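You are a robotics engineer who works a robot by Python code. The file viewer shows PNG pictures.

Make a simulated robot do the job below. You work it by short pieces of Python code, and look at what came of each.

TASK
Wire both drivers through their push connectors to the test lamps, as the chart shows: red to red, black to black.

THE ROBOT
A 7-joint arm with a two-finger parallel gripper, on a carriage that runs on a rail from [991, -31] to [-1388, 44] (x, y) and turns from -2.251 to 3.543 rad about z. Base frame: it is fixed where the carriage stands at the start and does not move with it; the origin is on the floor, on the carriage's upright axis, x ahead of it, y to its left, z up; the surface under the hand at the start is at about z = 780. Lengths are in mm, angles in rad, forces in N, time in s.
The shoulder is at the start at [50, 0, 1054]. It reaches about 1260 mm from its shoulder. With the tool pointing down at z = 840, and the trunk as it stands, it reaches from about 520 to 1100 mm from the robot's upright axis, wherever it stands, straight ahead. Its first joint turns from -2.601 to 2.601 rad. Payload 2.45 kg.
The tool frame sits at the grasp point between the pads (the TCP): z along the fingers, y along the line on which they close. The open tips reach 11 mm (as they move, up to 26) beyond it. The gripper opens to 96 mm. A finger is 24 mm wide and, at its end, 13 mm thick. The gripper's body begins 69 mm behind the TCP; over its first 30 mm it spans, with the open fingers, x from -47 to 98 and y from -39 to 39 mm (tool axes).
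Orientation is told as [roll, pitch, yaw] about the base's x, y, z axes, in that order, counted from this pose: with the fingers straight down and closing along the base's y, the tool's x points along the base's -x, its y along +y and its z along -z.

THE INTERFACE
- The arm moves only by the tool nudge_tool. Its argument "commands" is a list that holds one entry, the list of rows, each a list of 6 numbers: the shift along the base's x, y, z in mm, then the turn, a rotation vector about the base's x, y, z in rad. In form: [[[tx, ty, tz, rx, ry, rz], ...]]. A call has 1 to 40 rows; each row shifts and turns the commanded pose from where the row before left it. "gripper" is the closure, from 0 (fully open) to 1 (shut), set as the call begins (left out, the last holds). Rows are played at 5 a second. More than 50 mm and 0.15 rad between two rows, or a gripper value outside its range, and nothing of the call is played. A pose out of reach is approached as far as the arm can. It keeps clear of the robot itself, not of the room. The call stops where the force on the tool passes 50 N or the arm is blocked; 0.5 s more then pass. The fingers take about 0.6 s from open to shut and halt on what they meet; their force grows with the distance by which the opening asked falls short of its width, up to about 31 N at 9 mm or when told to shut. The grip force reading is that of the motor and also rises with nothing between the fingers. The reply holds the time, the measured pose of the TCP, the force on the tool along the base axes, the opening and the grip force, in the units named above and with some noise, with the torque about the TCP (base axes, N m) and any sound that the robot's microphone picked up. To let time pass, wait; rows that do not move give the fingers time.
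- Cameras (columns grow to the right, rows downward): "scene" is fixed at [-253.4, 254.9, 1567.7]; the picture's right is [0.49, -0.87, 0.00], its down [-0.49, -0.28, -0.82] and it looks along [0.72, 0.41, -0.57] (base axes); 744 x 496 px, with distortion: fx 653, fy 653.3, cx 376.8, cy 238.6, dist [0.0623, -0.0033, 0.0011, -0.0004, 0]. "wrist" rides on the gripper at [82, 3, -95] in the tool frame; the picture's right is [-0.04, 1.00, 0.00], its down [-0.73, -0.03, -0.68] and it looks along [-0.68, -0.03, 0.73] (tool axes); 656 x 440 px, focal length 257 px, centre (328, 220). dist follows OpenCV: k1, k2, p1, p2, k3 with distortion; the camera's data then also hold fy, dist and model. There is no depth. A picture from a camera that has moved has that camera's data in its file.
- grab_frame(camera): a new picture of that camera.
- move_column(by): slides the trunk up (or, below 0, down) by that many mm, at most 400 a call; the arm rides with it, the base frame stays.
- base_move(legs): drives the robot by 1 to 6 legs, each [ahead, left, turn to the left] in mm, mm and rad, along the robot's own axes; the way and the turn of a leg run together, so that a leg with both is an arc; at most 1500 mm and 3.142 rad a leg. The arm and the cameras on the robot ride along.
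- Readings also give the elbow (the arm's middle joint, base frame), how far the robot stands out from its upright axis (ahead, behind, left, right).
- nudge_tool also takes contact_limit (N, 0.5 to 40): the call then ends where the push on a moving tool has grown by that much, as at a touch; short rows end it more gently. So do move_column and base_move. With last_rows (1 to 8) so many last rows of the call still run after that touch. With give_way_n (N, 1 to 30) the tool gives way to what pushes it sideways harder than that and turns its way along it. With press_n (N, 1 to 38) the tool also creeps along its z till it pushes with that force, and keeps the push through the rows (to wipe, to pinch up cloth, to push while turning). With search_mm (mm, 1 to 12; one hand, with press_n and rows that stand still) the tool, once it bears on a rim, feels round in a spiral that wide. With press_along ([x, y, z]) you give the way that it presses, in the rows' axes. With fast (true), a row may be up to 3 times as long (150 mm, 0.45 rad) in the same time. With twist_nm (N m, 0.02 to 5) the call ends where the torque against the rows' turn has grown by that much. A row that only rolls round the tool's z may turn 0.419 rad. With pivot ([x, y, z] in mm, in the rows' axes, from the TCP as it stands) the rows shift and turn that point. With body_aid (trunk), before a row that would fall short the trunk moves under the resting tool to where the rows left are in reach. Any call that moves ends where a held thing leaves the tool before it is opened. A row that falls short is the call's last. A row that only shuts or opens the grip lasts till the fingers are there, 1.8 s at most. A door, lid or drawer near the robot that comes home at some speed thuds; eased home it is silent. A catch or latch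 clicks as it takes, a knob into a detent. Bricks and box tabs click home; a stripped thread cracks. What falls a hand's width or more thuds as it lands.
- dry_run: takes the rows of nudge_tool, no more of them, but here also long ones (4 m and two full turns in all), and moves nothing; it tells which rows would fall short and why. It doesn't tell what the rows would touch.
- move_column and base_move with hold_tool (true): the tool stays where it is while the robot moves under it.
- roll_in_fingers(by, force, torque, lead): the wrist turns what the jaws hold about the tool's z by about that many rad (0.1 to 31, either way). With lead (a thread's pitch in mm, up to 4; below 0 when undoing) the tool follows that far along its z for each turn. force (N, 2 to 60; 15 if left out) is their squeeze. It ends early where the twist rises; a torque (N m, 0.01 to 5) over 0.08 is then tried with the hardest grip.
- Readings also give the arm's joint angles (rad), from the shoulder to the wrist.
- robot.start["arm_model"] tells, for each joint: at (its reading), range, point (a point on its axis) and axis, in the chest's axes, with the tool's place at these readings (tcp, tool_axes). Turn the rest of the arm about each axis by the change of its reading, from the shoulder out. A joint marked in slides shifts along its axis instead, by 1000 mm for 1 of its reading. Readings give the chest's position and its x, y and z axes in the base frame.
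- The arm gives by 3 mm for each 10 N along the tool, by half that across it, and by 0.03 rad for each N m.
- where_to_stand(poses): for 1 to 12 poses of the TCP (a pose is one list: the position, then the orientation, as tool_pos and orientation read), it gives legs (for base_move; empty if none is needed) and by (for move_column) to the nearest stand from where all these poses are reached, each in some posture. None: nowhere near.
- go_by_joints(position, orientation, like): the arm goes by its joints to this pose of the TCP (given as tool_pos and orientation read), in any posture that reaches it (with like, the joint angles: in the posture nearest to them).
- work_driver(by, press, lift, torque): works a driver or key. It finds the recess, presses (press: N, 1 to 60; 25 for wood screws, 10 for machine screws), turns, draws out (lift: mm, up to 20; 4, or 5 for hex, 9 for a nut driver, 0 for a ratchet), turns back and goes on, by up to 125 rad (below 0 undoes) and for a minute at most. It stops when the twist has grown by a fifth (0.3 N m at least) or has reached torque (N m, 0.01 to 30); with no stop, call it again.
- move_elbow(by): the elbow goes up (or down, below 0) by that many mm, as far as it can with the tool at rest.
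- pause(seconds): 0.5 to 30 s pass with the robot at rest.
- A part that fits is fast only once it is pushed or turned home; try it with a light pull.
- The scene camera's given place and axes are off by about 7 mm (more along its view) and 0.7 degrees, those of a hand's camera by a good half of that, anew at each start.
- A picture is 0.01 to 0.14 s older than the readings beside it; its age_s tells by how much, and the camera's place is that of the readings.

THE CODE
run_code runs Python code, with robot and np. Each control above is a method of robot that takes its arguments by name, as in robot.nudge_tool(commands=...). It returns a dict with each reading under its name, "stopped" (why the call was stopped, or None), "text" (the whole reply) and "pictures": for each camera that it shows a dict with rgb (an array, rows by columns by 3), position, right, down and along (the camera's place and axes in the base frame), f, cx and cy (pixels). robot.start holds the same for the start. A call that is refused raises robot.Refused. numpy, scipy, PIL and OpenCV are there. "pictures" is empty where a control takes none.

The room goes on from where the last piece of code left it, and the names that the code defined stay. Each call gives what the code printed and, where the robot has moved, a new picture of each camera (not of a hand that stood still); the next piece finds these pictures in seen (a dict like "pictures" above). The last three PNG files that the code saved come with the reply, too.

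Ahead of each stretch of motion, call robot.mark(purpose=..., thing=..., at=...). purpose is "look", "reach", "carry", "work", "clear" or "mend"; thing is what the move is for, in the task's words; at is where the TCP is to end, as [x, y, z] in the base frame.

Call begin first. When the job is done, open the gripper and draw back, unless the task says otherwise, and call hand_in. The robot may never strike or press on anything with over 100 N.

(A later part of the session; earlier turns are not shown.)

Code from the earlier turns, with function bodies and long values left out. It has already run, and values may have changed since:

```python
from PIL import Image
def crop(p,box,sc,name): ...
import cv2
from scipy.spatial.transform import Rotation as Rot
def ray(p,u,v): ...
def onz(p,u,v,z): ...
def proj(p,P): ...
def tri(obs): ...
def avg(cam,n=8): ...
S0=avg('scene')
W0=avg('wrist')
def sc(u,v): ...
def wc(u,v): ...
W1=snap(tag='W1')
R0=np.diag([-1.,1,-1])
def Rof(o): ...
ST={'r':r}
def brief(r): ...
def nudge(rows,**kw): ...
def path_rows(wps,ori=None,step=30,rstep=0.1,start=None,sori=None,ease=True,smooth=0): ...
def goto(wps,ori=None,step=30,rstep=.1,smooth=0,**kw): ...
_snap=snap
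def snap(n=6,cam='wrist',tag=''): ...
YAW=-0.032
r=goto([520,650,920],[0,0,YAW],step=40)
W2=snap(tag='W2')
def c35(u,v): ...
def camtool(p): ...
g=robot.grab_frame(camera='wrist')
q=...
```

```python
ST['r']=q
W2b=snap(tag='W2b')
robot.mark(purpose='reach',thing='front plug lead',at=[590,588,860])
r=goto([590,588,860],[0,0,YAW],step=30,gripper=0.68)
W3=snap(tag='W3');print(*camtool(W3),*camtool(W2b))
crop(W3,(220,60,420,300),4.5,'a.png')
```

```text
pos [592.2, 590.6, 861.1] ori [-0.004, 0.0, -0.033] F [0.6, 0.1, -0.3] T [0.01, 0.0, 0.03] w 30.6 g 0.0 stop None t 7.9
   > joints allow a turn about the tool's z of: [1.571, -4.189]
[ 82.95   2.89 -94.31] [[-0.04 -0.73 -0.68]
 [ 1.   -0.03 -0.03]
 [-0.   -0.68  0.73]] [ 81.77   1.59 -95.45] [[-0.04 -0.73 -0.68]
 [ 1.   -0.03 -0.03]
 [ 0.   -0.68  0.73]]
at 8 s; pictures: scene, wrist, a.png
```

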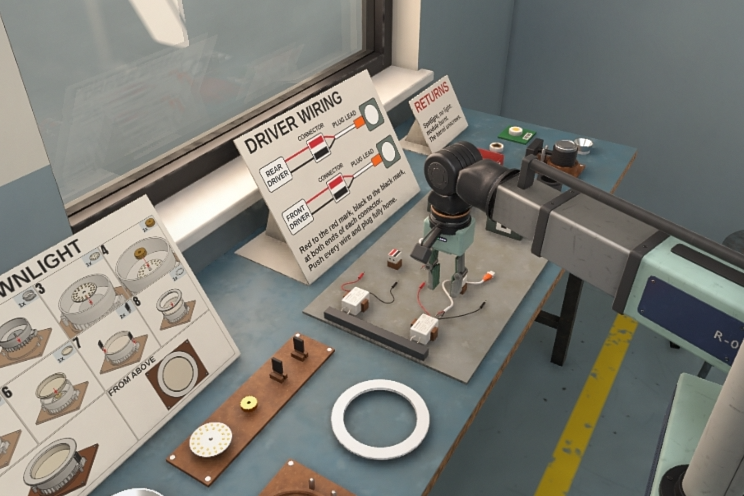

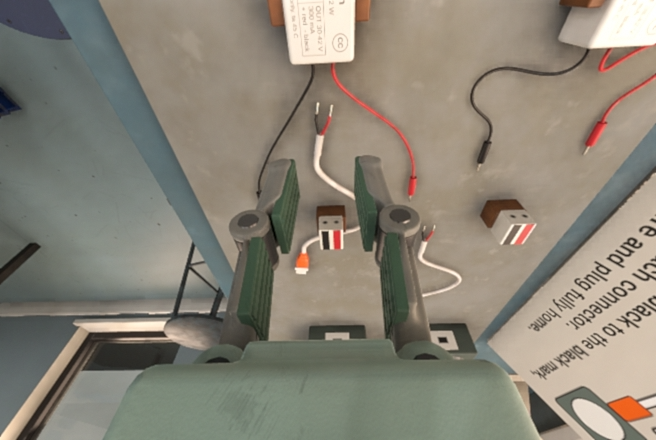

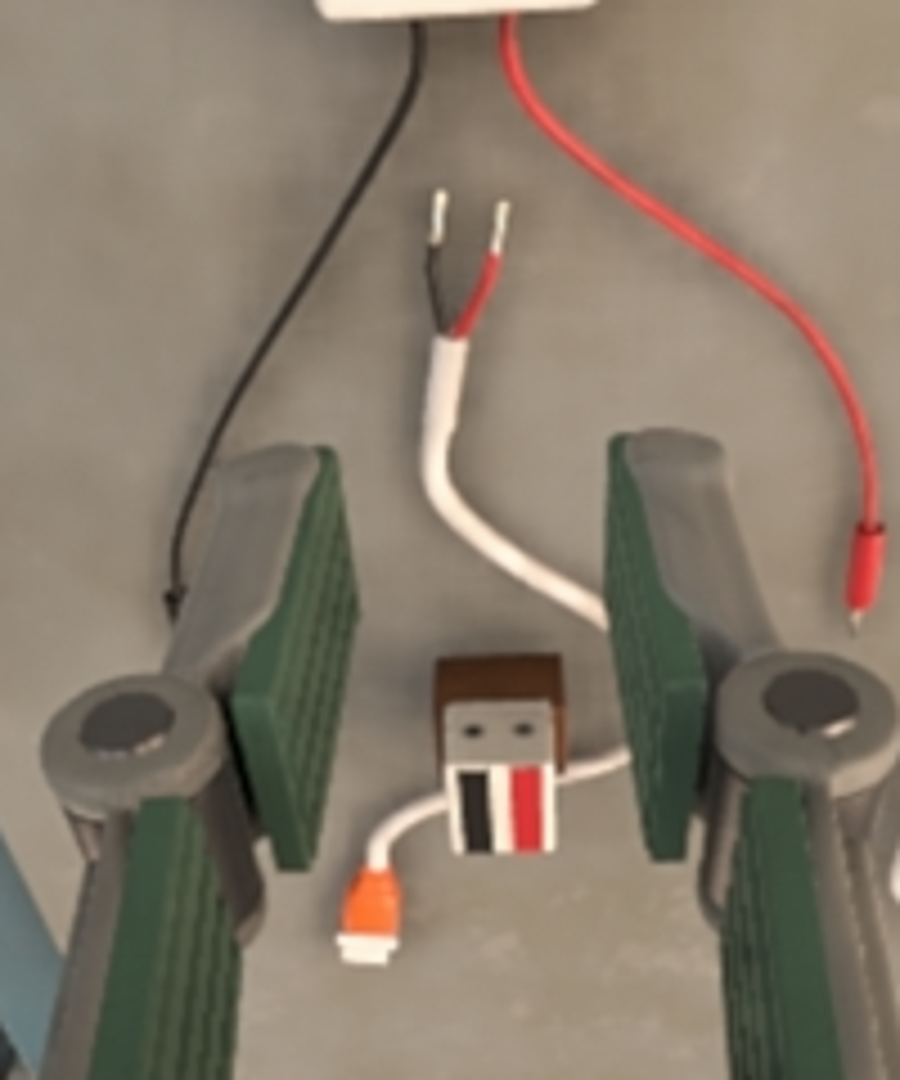

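```python
CMD={'p':np.array([589.8,590.1,860.2]),'R':Rof([-0.004,-0.002,-0.032])}
def projN(p,P):
    q=np.asarray(P,float)-p['position']; z=q@p['along'];x=q@p['right']/z;y=q@p['down']/z
    if 'dist' in p:
        k1,k2,p1,p2,k3=p['dist'];r2=x*x+y*y;k=1+k1*r2+k2*r2*r2
        x,y=x*k+2*p1*x*y+p2*(r2+2*x*x),y*k+p1*(r2+2*y*y)+2*p2*x*y
    return np.stack([p['cx']+p['f']*x,p['cy']+p.get('fy',p['f'])*y],-1)
def plane(p,O,e1,e2,a,b,res):
    A,B=np.meshgrid(np.arange(a[0],a[1]+1e-6,res),np.arange(b[0],b[1]+1e-6,res))
    P=np.array(O,float)+A[...,None]*np.array(e1,float)+B[...,None]*np.array(e2,float)
    uv=projN(p,P).astype(np.float32)
    return cv2.remap(p['rgb'].astype(np.float32),uv[...,0],uv[...,1],cv2.INTER_CUBIC)
def ortho(p,z,xr,yr,res,grid=None):
    im=np.clip(plane(p,[0,0,z],[1,0,0],[0,-1,0],xr,(-yr[1],-yr[0]),res),0,255).astype(np.uint8).copy()
    if grid:
        for x in np.arange(np.ceil(xr[0]/grid)*grid,xr[1],grid):
            u=int(round((x-xr[0])/res));cv2.putText(im,'%g'%x,(u-12,12),0,.4,(0,0,255),1)
            for y in np.arange(np.ceil(yr[0]/grid)*grid,yr[1],grid):
                v=int(round((yr[1]-y)/res));cv2.drawMarker(im,(u,v),(0,80,255),cv2.MARKER_CROSS,5,1);cv2.putText(im,'%g'%y,(0,v+4),0,.4,(0,0,255),1)
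    return im
def save(im,n): Image.fromarray(np.clip(im,0,255).astype(np.uint8)).save(n)
save(ortho(W2b,784,(460,780),(510,810),.3,20),'a.png')
save(ortho(W3,784,(460,780),(510,810),.3,20),'b.png')
def c45(u,v): return (220+u/4.5-.5,60+v/4.5-.5)
def c8(u,v): return (240+u/8-.5,140+v/8-.5)
for k,a,b in [('sheath end',(268,317),(451,337)),('black tip',(236,175),(442,191)),('red tip',(309,184),(503,202)),('rF rear',(797,512),(871,529)),('holeB',(325,758),(473,731)),('holeR',(387,756),(524,729)),('top1',(288,800),(445,765)),('top2',(415,797),(554,762))]:
    print(k,*tri([(W2,*c8(*a)),(W3,*c45(*b))]))
```

```text
sheath end [582.07 585.28 793.07] [array([-0., -0.]), array([0., 0.])]
black tip [561.53 585.97 793.34] [array([0., 0.]), array([-0.1, -0.1])]
red tip [564.12 594.09 791.86] [array([-0.1, -0.1]), array([0.1, 0.1])]
rF rear [620.38 651.63 791.99] [array([0.1, 0.2]), array([-0.1, -0.3])]
holeB [640.38 583.98 815.14] [array([-0., -0.]), array([0., 0.])]
holeR [641.31 592.45 814.38] [array([-0. , -0.1]), array([0. , 0.1])]
top1 [641.92 579.35 821.33] [array([-0. , -0.1]), array([0. , 0.1])]
top2 [641.72 597.15 822.15] [array([-0. , -0.1]), array([0. , 0.1])]
at 8 s; pictures: a.png, b.png
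```

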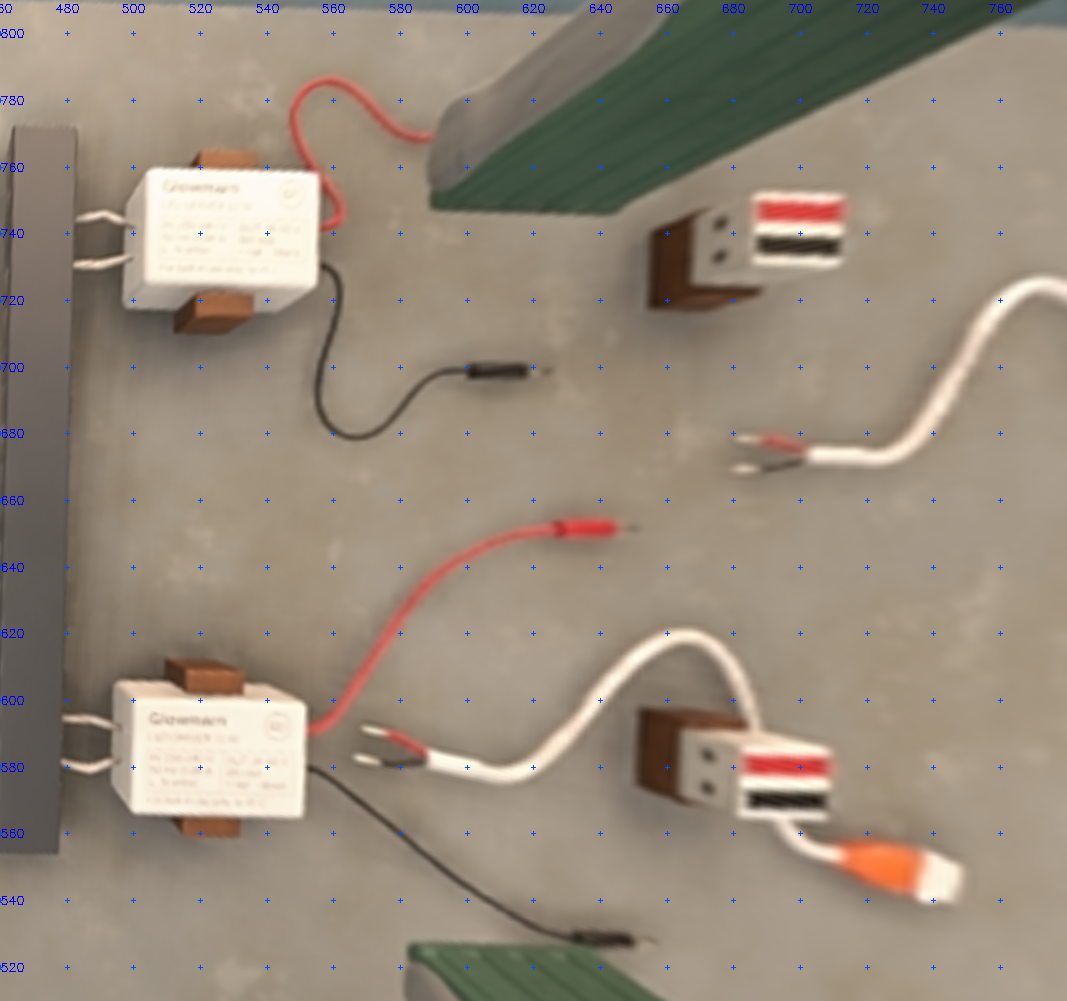

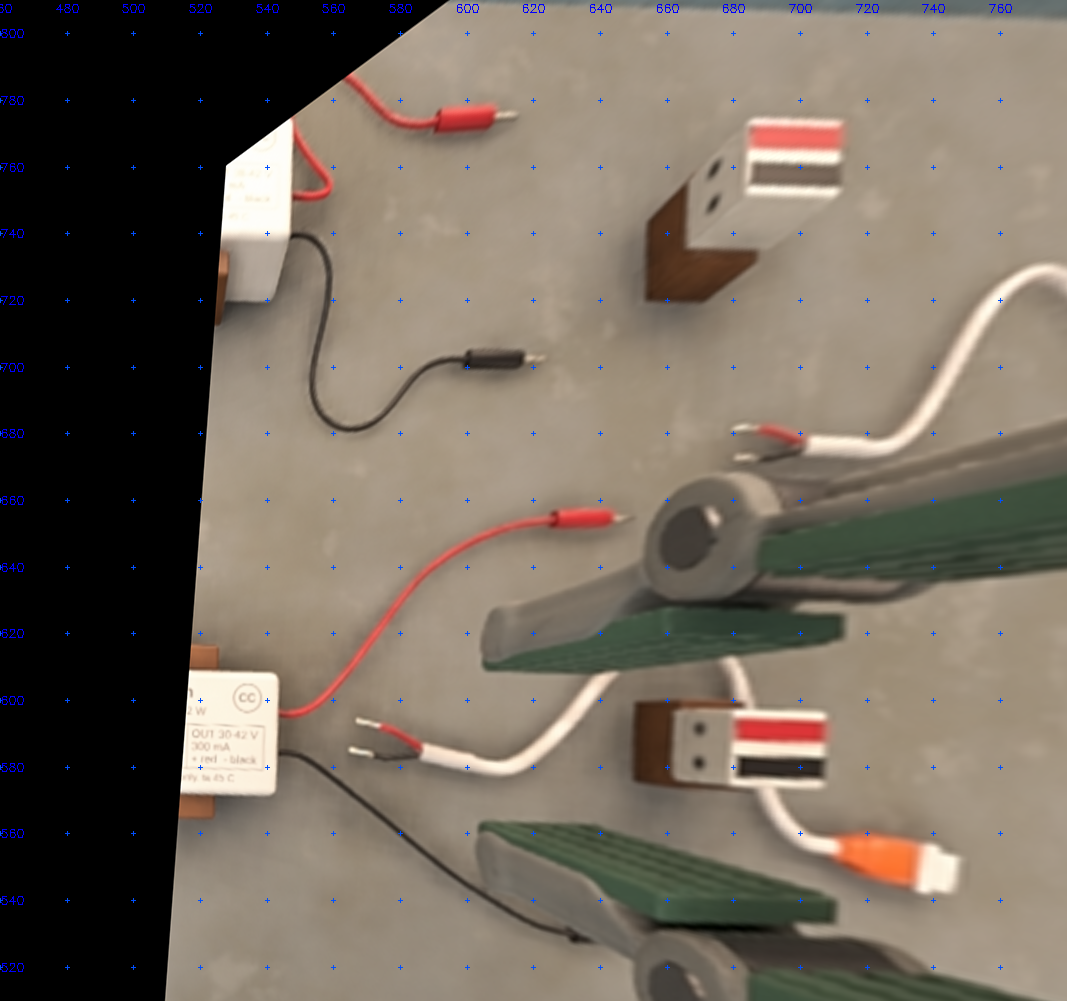

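```python
def zoom(p,box,sc,grid=10,marks=None,gain=1,gamma=1):
    x0,y0,x1,y1=box
    U,V=np.meshgrid(x0+np.arange((x1-x0)*sc)/sc,y0+np.arange((y1-y0)*sc)/sc)
    im=cv2.remap(np.asarray(p['rgb']).astype(np.float32),U.astype(np.float32),V.astype(np.float32),cv2.INTER_LANCZOS4)
    im=(255*np.clip(im*gain/255,0,1)**gamma).astype(np.uint8).copy()
    if grid:
        for x in range(int(np.ceil(x0/grid)*grid),int(x1),grid):
            u=int((x-x0)*sc);cv2.putText(im,str(x),(u-12,22),0,.4,(0,0,255),1);cv2.line(im,(u,0),(u,8),(0,0,255))
        for y in range(int(np.ceil(y0/grid)*grid),int(y1),grid):
            v=int((y-y0)*sc);cv2.putText(im,str(y),(10,v+4),0,.4,(0,0,255),1);cv2.line(im,(0,v),(8,v),(0,0,255))
    if marks is not None:
        for m in marks: cv2.drawMarker(im,(int(round((m[0]-x0)*sc)),int(round((m[1]-y0)*sc))),(0,255,255),cv2.MARKER_CROSS,9,1)
    return im
Wopen={'rgb':(W0['rgb']+W1['rgb']+W2['rgb']+W2b['rgb'])/4}
save(np.hstack([zoom(W2,(160,160,245,295),7,gain=1.5),zoom(W2,(410,160,495,295),7,gain=1.5)]),'a.png')
save(zoom(W3,(255,145,395,265),9,gain=1.5),'b.png')
```

```text
at 8 s; pictures: a.png, b.png
```

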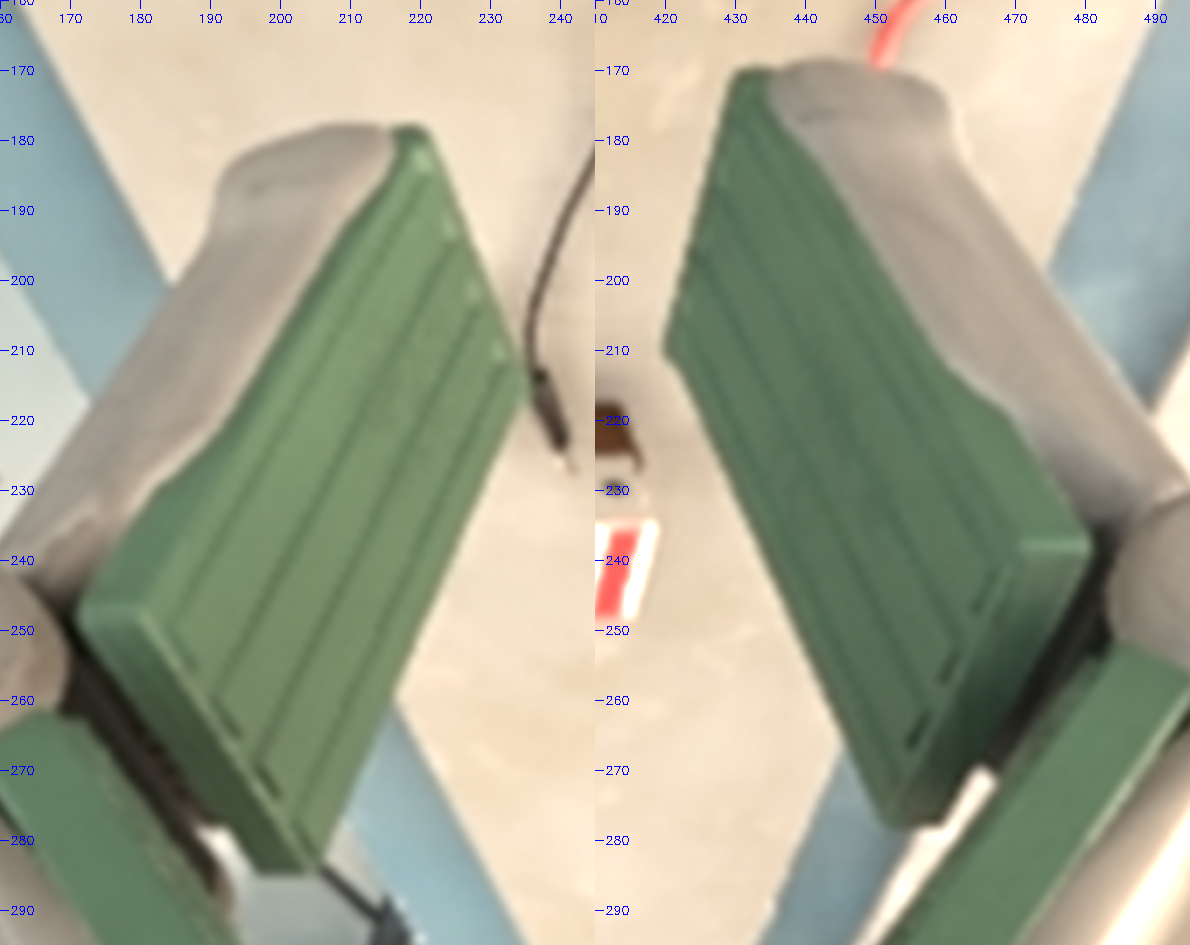

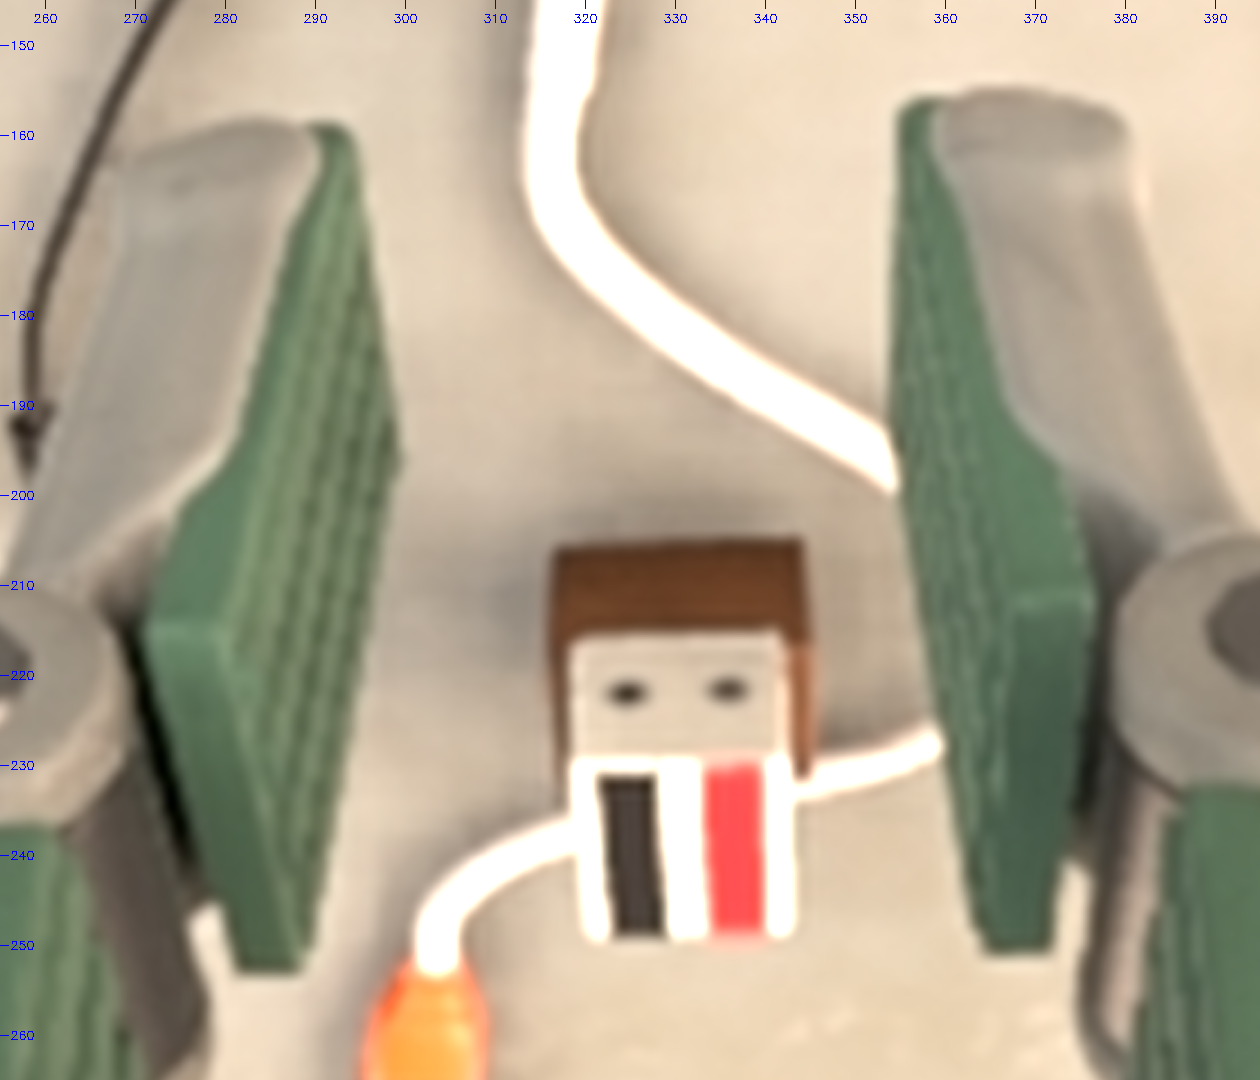

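```python
from scipy.optimize import least_squares
from scipy.ndimage import gaussian_filter
tc0=np.array([82.5,3.,-94.7])
Rc0=np.mean([camtool(p)[1] for p in (W0,W1,W2b,W3)],0);U,_,Vt=np.linalg.svd(Rc0);Rc0=U@Vt
def toolcam(h):
    Rc=Rot.from_rotvec(h[3:6]).as_matrix()@Rc0
    return dict(position=tc0+h[:3],right=Rc[:,0],down=Rc[:,1],along=Rc[:,2],f=257.,cx=327.5,cy=219.5)
L=lambda u,v:(160+u/7,160+v/7);Rr=lambda u,v:(410+(u-595)/7,160+v/7);M=lambda u,v:(255+u/9,145+v/9)
padobs=np.array([L(425,124),L(529,398),L(141,610),L(318,876),Rr(733,68),Rr(662,350),Rr(1022,547),Rr(886,831),M(353,120),M(403,462),M(222,627),M(306,975),M(898,98),M(889,442),M(1012,600),M(981,957)])
def padpts(w,zt,hw=12,ln=33): return np.array([[sx*hw,sy*w/2,z] for sy in(-1,1) for z in(zt,zt-ln) for sx in(1,-1)])
def padres(h,q):
    P=np.vstack([padpts(96.1+q[4],q[0],q[2],q[3]),padpts(30.6+q[4],q[1],q[2],q[3])])
    return np.r_[((projN(toolcam(h),P)-padobs)/.6).ravel(),(q[0]-11)/.5,q[4]/1.]
f=least_squares(lambda x:np.r_[padres(x[:6],x[6:]),x[:3]/3,x[3:6]/.006],[0,0,0,0,0,0,11,25,12,33,0])
np.set_printoptions(precision=4);print(f.x,f.fun);np.set_printoptions(precision=2)
H0=f.x[:6];Q0=f.x[6:]
```

```text
[-7.0685  1.2017  2.213  -0.0023  0.0171  0.0043 10.9385 26.5823 11.7685 43.6963  1.9654] [-0.8158  0.1945 -1.8287 -2.1194  1.2052 -0.1656  0.1185  1.7763  1.5409 -0.184   1.674  -1.4914 -1.5192 -0.3484 -1.4706  1.4478 -2.4721  0.6721
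 -2.5505 -0.941   3.0214 -0.8177  1.8121  1.378   2.6977  0.4064  2.262  -0.7238 -2.1528 -0.7283 -1.3517  1.0165 -0.1229  1.9654 -2.3562  0.4006
  0.7377 -0.3883  2.8564  0.7165]
at 8 s; pictures: none, as the robot has not moved
```

```python
def rep_tool(p):
    # tool pose implied by the reported camera pose
    C=np.stack([p['right'],p['down'],p['along']],1);U,_,Vt=np.linalg.svd(C);C=U@Vt
    R=C@Rc0.T;return p['position']-R@tc0,R
def camof(p,h,d=np.zeros(6)):
    t,R=rep_tool(p);R=Rot.from_rotvec(d[3:]).as_matrix()@R;t=t+d[:3]
    c=toolcam(h)
    return dict(rgb=p['rgb'],position=t+R@c['position'],right=R@c['right'],down=R@c['down'],along=R@c['along'],f=257.,cx=327.5,cy=219.5,t=t,R=R)
def scof(p,d):
    R=Rot.from_rotvec(d[3:]).as_matrix();q=dict(p);q['position']=S0['position']+d[:3]
    for k in('right','down','along'):q[k]=R@S0[k]
    return q
def hp(im,s1,s2):
    g=np.log(np.clip(im.mean(-1),5,255));return (gaussian_filter(g,s1)-gaussian_filter(g,s2)).astype(np.float32)
for n,p in zip('abc',(W1,W2b,W3)):
    c=camof(p,H0);im=plane(c,[0,0,786],[1,0,0],[0,-1,0],(440,1000),(-830,-460),.5)
    save(128+hp(im,1.5,14)*2500,n+'.png')
```

```text
at 8 s; pictures: a.png, b.png, c.png
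```

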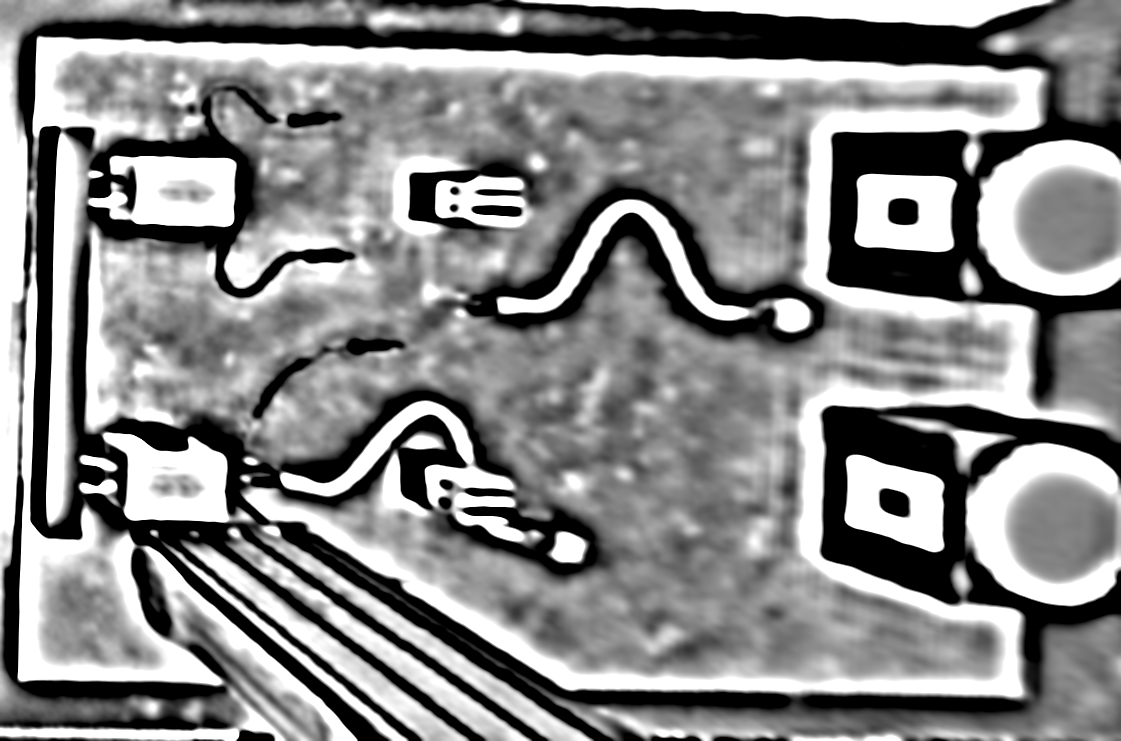

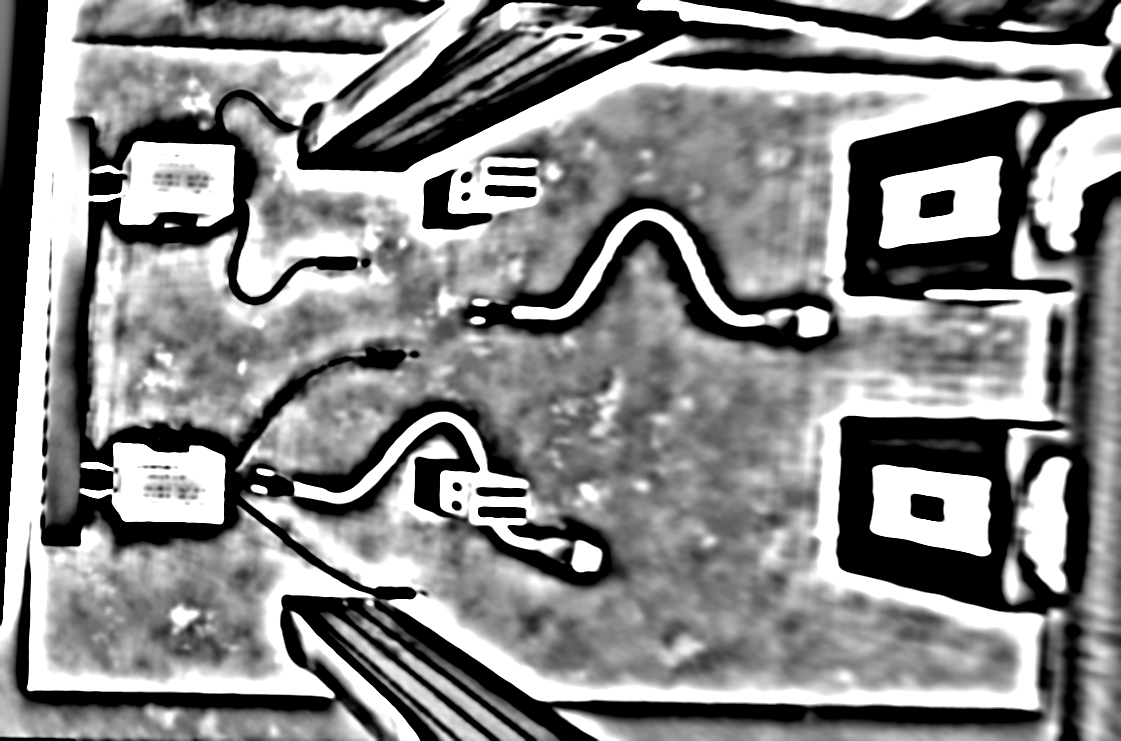

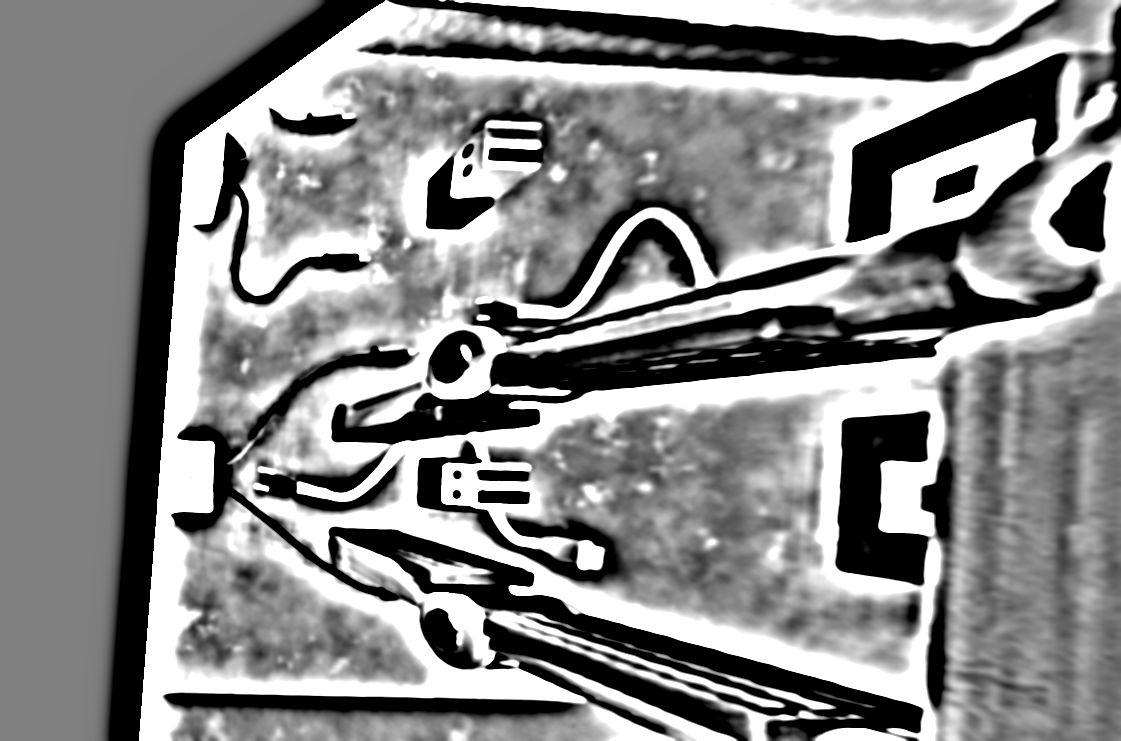

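```python
from scipy.ndimage import binary_erosion,binary_dilation,label,median_filter
from scipy.sparse import lil_matrix
XR=(440,900);YR=(470,820);RES=.5
def boardmap(c,zb):
    im=plane(c,[0,0,zb],[1,0,0],[0,1,0],XR,YR,RES)
    im=np.clip(im,5,255);s=im.sum(-1);g=np.log(s/3)
    cr=im[...,0]/s;cb=im[...,2]/s
    m=(np.abs(cr-.36)<.03)&(np.abs(cb-.305)<.03)&(s>3*85)&(s<3*205)
    if m.sum()>100:
        m&=(np.abs(gaussian_filter(cr,1)-np.median(cr[m]))<.012)&(np.abs(gaussian_filter(cb,1)-np.median(cb[m]))<.014)
    gs=gaussian_filter(g,1.5);gm=np.hypot(*np.gradient(gs));m&=gm<.02
    m=binary_erosion(m,iterations=7)
    w=m.astype(float)
    d=gaussian_filter(g*w,1.6)/np.maximum(gaussian_filter(w,1.6),1e-3)-gaussian_filter(g*w,6)/np.maximum(gaussian_filter(w,6),1e-3)
    m=binary_erosion(m,iterations=4)
    return (np.clip(d,-.04,.06)*m).astype(np.float32),m
GRID=[(x,y) for x in range(470,880,20) for y in range(495,805,20)]
def matchboard(c,ref,zb,sr=12,hw=26,thr=.62):
    d,m=boardmap(c,zb);rd,rm=ref;out={}
    for gi,(x,y) in enumerate(GRID):
        u=int((x-XR[0])/RES);v=int((y-YR[0])/RES)
        if v-hw-sr<0 or v+hw+sr>=d.shape[0] or u+hw+sr>=d.shape[1] or u-hw-sr<0: continue
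        sl=(slice(v-hw,v+hw+1),slice(u-hw,u+hw+1))
        mm=rm[sl]&m[sl]
        if mm.mean()<.55: continue
        t=rd[sl]*mm
        if t[mm].std()<.003: continue
        I=d[v-hw-sr:v+hw+sr+1,u-hw-sr:u+hw+sr+1]
        cc=cv2.matchTemplate(I,t,cv2.TM_CCORR)/np.sqrt(np.maximum(cv2.matchTemplate(I*I,mm.astype(np.float32),cv2.TM_CCORR),1e-9)*(t*t).sum())
        j,i=np.unravel_index(cc.argmax(),cc.shape)
        if cc[j,i]<thr or min(i,j)==0 or max(i,j)==2*sr: continue
        n=cc[j-1:j+2,i-1:i+2];gx=(n[1,2]-n[1,0])/2;gy=(n[2,1]-n[0,1])/2
        Hs=np.array([[n[1,2]+n[1,0]-2*n[1,1],(n[2,2]+n[0,0]-n[0,2]-n[2,0])/4],[0,n[2,1]+n[0,1]-2*n[1,1]]]);Hs[1,0]=Hs[0,1]
        if np.linalg.eigvalsh(Hs).max()>-.012: continue
        o=-np.linalg.solve(Hs,[gx,gy])
        if np.abs(o).max()>1: continue
        sh=(np.array([i,j])+o-sr)*RES
        out[('b',gi)]=(projN(c,[x+sh[0],y+sh[1],zb]),sh,cc[j,i])
    return out
ex=np.array([np.cos(YAW),np.sin(YAW),0]);ey=np.array([-np.sin(YAW),np.cos(YAW),0]);ez=np.array([0,0,1.])
def blob(c,uv,kind,rad=None):
    # centroid of a dark or red blob next to uv
    im=c['rgb'];u,v=int(round(uv[0])),int(round(uv[1]));R=rad or 22
    if u-R<0 or v-R<0 or u+R>=im.shape[1] or v+R>=im.shape[0]: return None
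    s=cv2.resize(im[v-R:v+R+1,u-R:u+R+1].astype(np.float32),None,fx=6,fy=6,interpolation=cv2.INTER_CUBIC)
    g=s[...,1];cc=int((uv[0]-u+R+.5)*6),int((uv[1]-v+R+.5)*6)
    w=g[cc[1]-9:cc[1]+10,cc[0]-9:cc[0]+10];j,i=np.unravel_index(w.argmin(),w.shape);j+=cc[1]-9;i+=cc[0]-9
    lo=g[j,i]
    hi={'hole':np.percentile(g[j-20:j+21,i-24:i+25],65),'stripe':225,'sock':np.percentile(g,80)}[kind]
    lab,_=label(g<(lo+hi)/2);m=lab==lab[j,i]
    J,I=np.nonzero(m)
    return np.stack([(I+.5)/6-.5+u-R,(J+.5)/6-.5+v-R],1)
def blobc(c,uv,kind,P,n):
    b=blob(c,uv,kind)
    if b is None: return None,0
    if 'dist' in c: return b.mean(0),len(b)/36
    D=c['along']+np.outer((b[:,0]-c['cx'])/c['f'],c['right'])+np.outer((b[:,1]-c['cy'])/c['f'],c['down'])
    t=((P-c['position'])@n)/(D@n);Q=c['position']+D*t[:,None];w=t**2/np.abs(D@n)/c['f']**2/36
    return projN(c,(Q*w[:,None]).sum(0)/w.sum()),w.sum()
ZB=786.
V={'W1':W1,'W2b':W2b,'W3':W3};D={k:np.zeros(6) for k in V};HE=H0.copy();DS=np.zeros(6)
REF=boardmap(camof(W2b,HE),ZB)
OBS={}
for k in V:
    o=matchboard(camof(V[k],HE),REF,ZB,sr=22 if k=='W1' else 12);OBS[k]={q:v[0] for q,v in o.items()}
    print(k,len(o),np.median([v[1] for v in o.values()],0),np.std([v[1] for v in o.values()],0))
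o=matchboard(scof(S0,np.array([-2,-10,0,0,0,0.])),REF,ZB,sr=20,thr=.55);print(len(o),np.array([np.r_[GRID[k[1]],v[1],v[2]] for k,v in o.items()]))
OBS['S0']={q:v[0] for q,v in o.items()}
```

```text
W1 91 [-7.78  5.19] [0.89 0.84]
W2b 178 [-0. -0.] [0.05 0.05]
W3 76 [ 1.48 -0.42] [0.53 0.66]
52 [[470.   515.     1.66  -1.81   0.68]
 [470.   535.     1.5   -1.84   0.6 ]
 [490.   495.     2.02  -2.12   0.86]
 [490.   515.     1.9   -1.97   0.8 ]
 [490.   535.     2.15  -1.72   0.75]
 [510.   495.     2.38  -2.19   0.9 ]
 [510.   515.     2.33  -2.13   0.84]
 [510.   535.     2.04  -1.21   0.73]
 [510.   635.     3.46   0.04   0.85]
 [510.   655.     3.84   0.16   0.9 ]
 [510.   675.     4.17   1.02   0.63]
 [510.   795.     5.41   2.78   0.83]
 [530.   495.     2.43  -2.85   0.9 ]
 [530.   515.     2.82  -2.46   0.96]
 [530.   535.     2.75  -2.4    0.93]
 [530.   655.     4.01   0.1    0.9 ]
 [530.   795.     5.91   3.11   0.87]
 [550.   495.     3.4   -2.91   0.91]
 [550.   515.     3.07  -2.55   0.92]
 [550.   535.     3.03  -2.43   0.83]
 [550.   635.     5.29   0.34   0.88]
 [550.   655.     5.21   0.21   0.86]
 [550.   675.     4.09  -0.08   0.62]
 [570.   495.     3.75  -3.19   0.9 ]
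 [570.   515.     3.72  -2.96   0.91]
 [570.   535.     4.14  -2.43   0.75]
 [570.   555.     4.07  -2.14   0.68]
 [570.   635.     5.38   0.53   0.88]
 [570.   655.     5.46   0.23   0.89]
 [590.   655.     6.06   0.67   0.79]
 [590.   675.     6.3    0.27   0.62]
 [590.   715.     6.68   1.99   0.78]
 [610.   615.     6.47  -0.5    0.78]
 [610.   635.     6.82  -0.78   0.8 ]
 [610.   675.     7.4    0.72   0.57]
 [610.   715.     7.4    2.13   0.79]
 [610.   735.     7.32   2.28   0.85]
 [630.   555.     6.09  -2.12   0.69]
 [630.   575.     6.59  -2.66   0.68]
 [630.   615.     6.97  -0.47   0.79]
 [630.   635.     7.2   -0.35   0.66]
 [630.   675.     8.18   0.48   0.84]
 [630.   695.     7.89   1.17   0.84]
 [630.   715.     8.35   1.66   0.79]
 [650.   635.     8.58   0.81   0.78]
 [650.   675.     9.05   0.67   0.92]
 [650.   695.     9.12   0.78   0.73]
 [670.   535.     8.42  -2.71   0.62]
 [670.   635.     9.24   0.14   0.88]
 [670.   655.     9.59   0.34   0.86]
 [670.   675.     9.45   0.94   0.89]
 [710.   535.     9.24  -6.41   0.74]]
at 8 s; pictures: none, as the robot has not moved
```

```python
PT={}
def initconn(n,c):
    c=np.array(c,float)
    PT[n+'sr']=c+ey*4.3+ez*7;PT[n+'sb']=c-ey*4.3+ez*7;PT[n+'hr']=c-ex*11+ey*4.3;PT[n+'hb']=c-ex*11-ey*4.3
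man={'W2b':{'Fsr':(289.5,246.5),'Fsb':(281.4,246.7),'Fhr':(288.3,234.2),'Fhb':(280.4,234.5),'Rsr':(413,242),'Rsb':(404.8,242.3),'Rhr':(413,229.6),'Rhb':(405,229.8),'Fso':(305.2,324.5),'Rso':(387.3,322.3)},
'W3':{'Fsr':(336.6,239),'Fsb':(325.2,240),'Fhr':(336,221.5),'Fhb':(324.7,222),'Rsr':(523,234),'Rsb':(511,234),'Rhr':(520.5,216.5),'Rhb':(509,217),'Rso':(435,337)},
'W1':{'Fsr':c35(338,519),'Fsb':c35(318,519),'Rsr':c35(582,518),'Rsb':c35(565,518),'Fso':c35(388,701),'Rso':c35(580,699)},
'S0':{'Fsr':(457.8,275.3),'Fsb':(462.1,276.6),'Rsr':(392.5,251.6),'Rsb':(396.5,253.2),'Fso':(503.2,226),'Rso':(442.8,207.2)}}
def kindof(k): return ('stripe',ez) if k[1:] in('sr','sb') else (('sock',ex) if k[1:]=='so' else ('hole',ex))
def cam(k): return scof(V[k],DS) if k[0]=='S' else camof(V[k],HE,D[k])
V['S0']=S0
for k in man['W2b']: PT[k]=tri([(cam(v),*man[v][k]) for v in man if k in man[v] and v!='S0'])[0]
for v in man:
    for k,uv in man[v].items():
        kd,n=kindof(k);o,a=blobc(cam(v),uv,kd,PT[k],n);print(v,k,o-uv,round(a,1))
        if np.abs(o-uv).max()<2.5: OBS[v][k]=o
LOOSE={'W1'}
EXTRA=[]
def BA(verbose=True):
    global HE,DS,ZB,Q0
    vs=[v for v in OBS if v[0]!='S']
    cnt={}
    for v in OBS:
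        for k in OBS[v]:cnt[k]=cnt.get(k,0)+1
    pk=[k for k in cnt if cnt[k]>1 and isinstance(k,str)];bk=[k for k in cnt if cnt[k]>1 and not isinstance(k,str)]
    for k in bk:
        if k not in PT: PT[k]=np.r_[GRID[k[1]],ZB]
    x0=np.r_[HE,DS,ZB,Q0,np.concatenate([D[v] for v in vs]),np.concatenate([PT[k] for k in pk]),np.concatenate([PT[k][:2] for k in bk])]
    ix={k:i for i,k in enumerate(pk+bk)};a=18+6*len(vs);b=a+3*len(pk)
    OO={v:(np.array([ix[k] for k in OBS[v] if k in ix]),np.array([OBS[v][k] for k in OBS[v] if k in ix])) for v in OBS}
    def res(x,split=False):
        P=np.vstack([x[a:b].reshape(-1,3),np.c_[x[b:].reshape(-1,2),np.full(len(bk),x[12])]]);out={}
        for v,(I,UV) in OO.items():
            c=scof(V[v],x[6:12]) if v[0]=='S' else camof(V[v],x[:6],x[18+6*vs.index(v):24+6*vs.index(v)])
            e=(projN(c,P[I])-UV)/np.where(I<len(pk),.15,.3)[:,None]
            out[v]=(e/(1+(e*e).sum(1,keepdims=True)/4)**.25).ravel()
        out['pad']=padres(x[:6],x[13:18])*.5
        out['pri']=np.r_[x[:3]/4,x[3:6]/.007,x[6:9]/8,x[9:12]/.012]
        out['d']=np.concatenate([x[18+6*i:24+6*i]/np.array([.6,.6,.6,.001,.001,.001])/(10 if v in LOOSE else 1) for i,v in enumerate(vs)])
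        out['x']=np.array([f(x,vs) for f in EXTRA]+[0.])
        return out if split else np.concatenate(list(out.values()))
    x=x0.copy()
    for it in range(8):
        r0=res(x);J=np.zeros((len(r0),len(x)))
        for i in range(b):
            d=np.zeros(len(x));d[i]=1e-5;J[:,i]=(res(x+d)-r0)/1e-5
        rows=np.concatenate([np.repeat(I,2) for I,_ in OO.values()])-len(pk);ok=np.nonzero(rows>=0)[0]
        for j in range(2):
            d=np.zeros(len(x));d[b+j::2]=1e-5;g=(res(x+d)-r0)/1e-5;J[ok,b+2*rows[ok]+j]=g[ok]
        A=J.T@J;st=np.linalg.solve(A+1e-9*np.eye(len(x)),-J.T@r0)
        for al in(1,.5,.25,.1,0):
            if (res(x+al*st)**2).sum()<=(r0**2).sum():break
        x+=al*st
    sd=np.sqrt(np.diag(np.linalg.inv(A)))
    HE=x[:6];DS=x[6:12];ZB=x[12];Q0=x[13:18]
    for i,v in enumerate(vs):D[v]=x[18+6*i:24+6*i]
    for i,k in enumerate(pk):PT[k]=x[a+3*i:a+3*i+3]
    for i,k in enumerate(bk):PT[k]=np.r_[x[b+2*i:b+2*i+2],ZB]
    if verbose:
        m=np.array([1,1,1,1e3,1e3,1e3]);o=res(x,True)
        print('HE',HE*m,'sd',sd[:6]*m,'\nDS',DS*m,'ZB',round(ZB,2),round(sd[12],2),'Q',Q0)
        for v in OBS: print(v,len(o[v])//2,'rms',round(o[v].std(),2),*([D[v]*m,'t-toolpos',cam(v)['t']-V[v]['tool_pos']] if v in vs else []))
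        for k in pk: print(k,PT[k],end='; ')
        print()
BA()
REF=boardmap(cam('W2b'),ZB)
for v in V:
    OBS[v]={k:o for k,o in OBS[v].items() if isinstance(k,str)}
    OBS[v].update({q:o[0] for q,o in matchboard(cam(v),REF,ZB,sr=6).items()})
PT={k:v for k,v in PT.items() if isinstance(k,str)}
BA()
```

```text
W2b Fsr [-0.48 -0.02] 113.1
W2b Fsb [0.05 0.23] 92.6
W2b Fhr [-0.11 -0.21] 8.5
W2b Fhb [ 0.18 -0.19] 7.9
W2b Rsr [0.03 0.57] 114.4
W2b Rsb [ 0.56 -0.04] 100.1
W2b Rhr [ 0.11 -0.11] 9.5
W2b Rhb [ 0.25 -0.02] 8.6
W2b Fso [-0.02 -0.46] 49.9
W2b Rso [ 0.11 -0.31] 63.9
W3 Fsr [0.03 1.03] 143.1
W3 Fsb [0.12 0.67] 118.8
W3 Fhr [-0.11  0.09] 6.2
W3 Fhb [-0.01  0.01] 5.5
W3 Rsr [0.88 2.92] 1548.6
W3 Rsb [-0.29  2.9 ] 1471.0
W3 Rhr [ 3.78 -0.94] 12.7
W3 Rhb [ 3.44 -1.05] 11.2
W3 Rso [8.56 1.78] 622.6
W1 Fsr [ 1.19 -0.41] 8525.5
W1 Fsb [ 1.08 -4.97] 3080.5
W1 Rsr [ 2.79 -0.14] 9252.8
W1 Rsb [0.03 0.65] 77.0
W1 Fso [0.03 0.19] 43.2
W1 Rso [-0.02  0.38] 63.1
S0 Fsr [ 0.07 -0.04] 20.9
S0 Fsb [-0.01  0.29] 18.1
S0 Rsr [-2.31  1.09] 1401.3
S0 Rsb [-0.05  0.  ] 16.2
S0 Fso [0.11 0.23] 13.9
S0 Rso [0.06 0.06] 11.8
HE [-5.73  1.39  3.82 -0.03  0.19  4.12] sd [0.63 0.36 1.25 1.6  1.87 3.24] 
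DS [ -2.39   2.9   -2.42 -12.35  -5.92   3.34] ZB 785.0 1.77 Q [10.73 26.12 11.9  42.97  1.94]
W1 95 rms 0.62 [ 1.16 -2.12 -0.27 -0.73 -1.19 -0.89] t-toolpos [-0.37 -0.97 -0.19]
W2b 141 rms 0.57 [-0.01  0.3  -0.11  0.45  0.61 -0.13] t-toolpos [ 0.83 -1.46  0.78]
W3 80 rms 0.66 [ 0.01 -0.29  0.13 -0.59 -0.89  0.24] t-toolpos [-0.49 -0.34 -0.3 ]
S0 58 rms 1.21
Fsr [662.87 592.38 814.67]; Rsb [664.36 724.05 817.35]; Fso [863.8  584.09 812.21]; Rso [881.89 721.92 804.19]; Fsb [668.94 582.47 806.38]; Fhr [649.86 593.01 808.31]; Fhb [649.25 584.47 808.75]; Rsr [615.11 714.63 861.45]; 
HE [-5.62  1.5   3.98 -0.1  -1.    5.45] sd [0.63 0.35 1.25 1.52 1.95 3.21] 
DS [ 6.36 -3.83  1.46 -6.95  5.87  1.72] ZB 784.69 1.8 Q [10.78 26.17 11.92 42.92  1.95]
W1 90 rms 0.6 [ 0.34 -2.03  0.32  0.23 -1.05 -0.23] t-toolpos [-1.18 -0.88  0.4 ]
W2b 131 rms 0.33 [-0.06  0.39 -0.13  0.57  0.57 -0.14] t-toolpos [ 0.78 -1.37  0.76]
W3 85 rms 0.3 [ 0.03 -0.34  0.12 -0.65 -0.9   0.15] t-toolpos [-0.48 -0.39 -0.31]
S0 6 rms 1.57
Fsr [662.43 592.6  815.98]; Rsb [665.22 724.08 816.97]; Fso [872.31 581.54 808.1 ]; Rso [876.62 722.2  808.09]; Fsb [662.05 583.81 816.36]; Fhr [650.09 592.88 808.14]; Fhb [649.47 584.33 808.58]; Rsr [647.83 726.2  832.94];
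at 8 s; pictures: none, as the robot has not moved
```

```python
def blob(c,uv,kind,rad=None):
    im=c['rgb'];u,v=int(round(uv[0])),int(round(uv[1]));R=rad or 30
    if u-R<0 or v-R<0 or u+R>=im.shape[1] or v+R>=im.shape[0]: return None
    s=cv2.resize(im[v-R:v+R+1,u-R:u+R+1].astype(np.float32),None,fx=6,fy=6,interpolation=cv2.INTER_CUBIC)
    g=s[...,1]-s[...,0] if kind=='red' else s[...,0];cc=int((uv[0]-u+R+.5)*6),int((uv[1]-v+R+.5)*6)
    w=g[cc[1]-9:cc[1]+10,cc[0]-9:cc[0]+10];j,i=np.unravel_index(w.argmin(),w.shape);j+=cc[1]-9;i+=cc[0]-9
    lo=g[j,i]
    th={'hole':(lo+np.percentile(g[j-20:j+21,i-24:i+25],70))/2,'red':(lo-12)*.55,'black':lo+38,'sock':lo+60}[kind]
    lab,_=label(g<th);m=lab==lab[j,i]
    J,I=np.nonzero(m)
    return np.stack([(I+.5)/6-.5+u-R,(J+.5)/6-.5+v-R],1)
def kindof(k): return {'sr':('red',ez),'sb':('black',ez),'so':('sock',ex)}.get(k[1:],('hole',ex))
def feats(v,keys,tol=2.5,quiet=False):
    c=cam(v)
    for k in keys:
        uv=projN(c,PT[k]);kd,n=kindof(k);o,a=blobc(c,uv,kd,PT[k],n)
        if o is None: continue
        lo,hi={'red':(65,125),'black':(45,100),'sock':(38,75),'hole':(3.5,13)}[kd]
        ok=np.abs(o-uv).max()<tol and (lo<a<hi or (v[0]=='S' and 5<a<30))
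        if not quiet:print(v,k,o-uv,round(a,1),ok,end=' | ')
        if ok: OBS[v][k]=o
        else: OBS[v].pop(k,None)
    if not quiet:print()
PT['Rsr']=PT['Rsb']+8.6*ey;PT['Rhb']=PT['Rsb']+PT['Fhb']-PT['Fsb'];PT['Rhr']=PT['Rhb']+8.6*ey
CK=['Fsr','Fsb','Rsr','Rsb'];HK=['Fhr','Fhb','Rhr','Rhb'];SK=['Fso','Rso']
feats('W1',CK+SK);feats('W2b',CK+HK+SK);feats('W3',CK+HK)
DS=np.array([3,-10,0,0,0,0.])
OBS['S0']={q:o[0] for q,o in matchboard(cam('S0'),REF,ZB,sr=20,thr=.6).items()}
for k,uv in man['S0'].items():
    kd,n=kindof(k);o,a=blobc(cam('S0'),uv,kd,PT[k],n);print(k,o-uv,a);OBS['S0'][k]=o
BA(False)
def rematch(vs):
    for v in vs:
        OBS[v]={k:o for k,o in OBS.get(v,{}).items() if isinstance(k,str)}
        OBS[v].update({q:o[0] for q,o in matchboard(cam(v),REF,ZB,sr=8).items()})
rematch(['S0']);BA()
```

```text
W1 Fsr [-0.19  0.05] 102.5 True | W1 Fsb [0.   0.69] 45.0 False | W1 Rsr [-0.21 -0.14] 91.8 True | W1 Rsb [0.02 0.32] 28.0 False | W1 Fso [ 0.   -0.02] 35.9 False | W1 Rso [-0.04 -0.05] 55.0 True | 
W2b Fsr [-0.18 -0.12] 88.9 True | W2b Fsb [-0.05 -0.17] 48.1 True | W2b Rsr [ 0.05 -0.1 ] 89.5 True | W2b Rsb [ 0.01 -0.22] 59.9 True | W2b Fhr [-0.02  0.  ] 8.8 True | W2b Fhb [0.02 0.02] 8.3 True | W2b Rhr [-0.38  0.18] 9.2 True | W2b Rhb [-0.43  0.2 ] 8.1 True | W2b Fso [0.   0.04] 47.5 True | W2b Rso [ 0.03 -0.01] 48.3 True | 
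W3 Fsr [-0.02 -0.39] 99.0 True | W3 Fsb [ 0.   -0.35] 77.5 True | W3 Rsr [ 0.09 -0.12] 103.7 True | W3 Rsb [-0.56  0.65] 103.3 False | W3 Fhr [ 0.01 -0.01] 6.5 True | W3 Fhb [ 0.   -0.01] 5.7 True | W3 Rhr [-1.2   0.58] 6.9 True | W3 Rhb [-1.19  0.57] 6.5 True | 
Fsr [-0.08  0.06] 19.666666666666668
Fsb [-0.01  0.33] 7.916666666666667
Rsr [0.08 0.11] 17.805555555555557
Rsb [-0.08  0.06] 8.416666666666666
Fso [0.09 0.23] 9.944444444444445
Rso [0.06 0.05] 8.11111111111111
HE [-5.65  1.4   3.85 -0.46 -0.25  4.56] sd [0.62 0.33 1.24 1.26 1.45 3.13] 
DS [ 6.89 -1.55 -0.53 -9.02  4.49  2.02] ZB 784.27 1.76 Q [10.76 26.16 11.91 42.97  1.97]
W1 89 rms 0.41 [-0.03 -1.88  1.05  0.33 -0.72 -0.57] t-toolpos [-1.55 -0.73  1.13]
W2b 143 rms 0.32 [-0.14  0.37 -0.02  0.74  0.64 -0.19] t-toolpos [ 0.7  -1.39  0.87]
W3 88 rms 0.32 [ 0.1  -0.34  0.01 -0.81 -0.96  0.25] t-toolpos [-0.4  -0.38 -0.42]
S0 84 rms 0.35
Fsr [661.26 592.75 816.68]; Rso [876.51 722.62 807.92]; Rsr [665.33 732.86 816.86]; Fsb [661.4  583.98 816.54]; Fhr [650.15 592.95 807.99]; Fhb [649.68 584.38 808.29]; Rsb [665.74 724.56 816.14]; Rhr [654.07 733.39 808.32]; Rhb [653.72 724.66 808.4 ]; Fso [871.62 581.97 808.29];
at 8 s; pictures: none, as the robot has not moved
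```

```python
save(np.vstack([ortho(cam('W3'),ZB+2.5,(555,655),(565,605),.085,5),ortho(cam('W2b'),ZB+2.5,(555,655),(565,605),.085,5)]),'a.png')
save(np.vstack([ortho(cam('W3'),ZB+2.5,(580,670),(760,780),.08,5),ortho(cam('W3'),ZB+2.5,(580,670),(690,710),.08,5),ortho(cam('W3'),ZB+2.5,(580,670),(642,662),.08,5),ortho(cam('W2b'),ZB+2.5,(580,670),(520,540),.08,5)]),'b.png')
save(np.vstack([np.hstack([ortho(cam(v),ZB+5,(695,765),(530,575),.12,10) for v in('W3','W2b')]),np.hstack([ortho(cam('S0'),ZB+5,(695,765),(530,575),.12,10),ortho(cam('W2b'),ZB+5,(805,875),(650,695),.12,10)])]),'c.png')
for k,a,b in [('sheath end',(268,317),(451,337)),('black tip',(236,175),(442,191)),('red tip',(309,184),(503,202))]:
    print(k,onz(cam('W3'),*c45(*b),ZB+2.5))
```

```text
sheath end [589.4  585.93 786.77]
black tip [568.63 586.74 786.77]
red tip [570.71 594.93 786.77]
at 8 s; pictures: a.png, b.png, c.png
```

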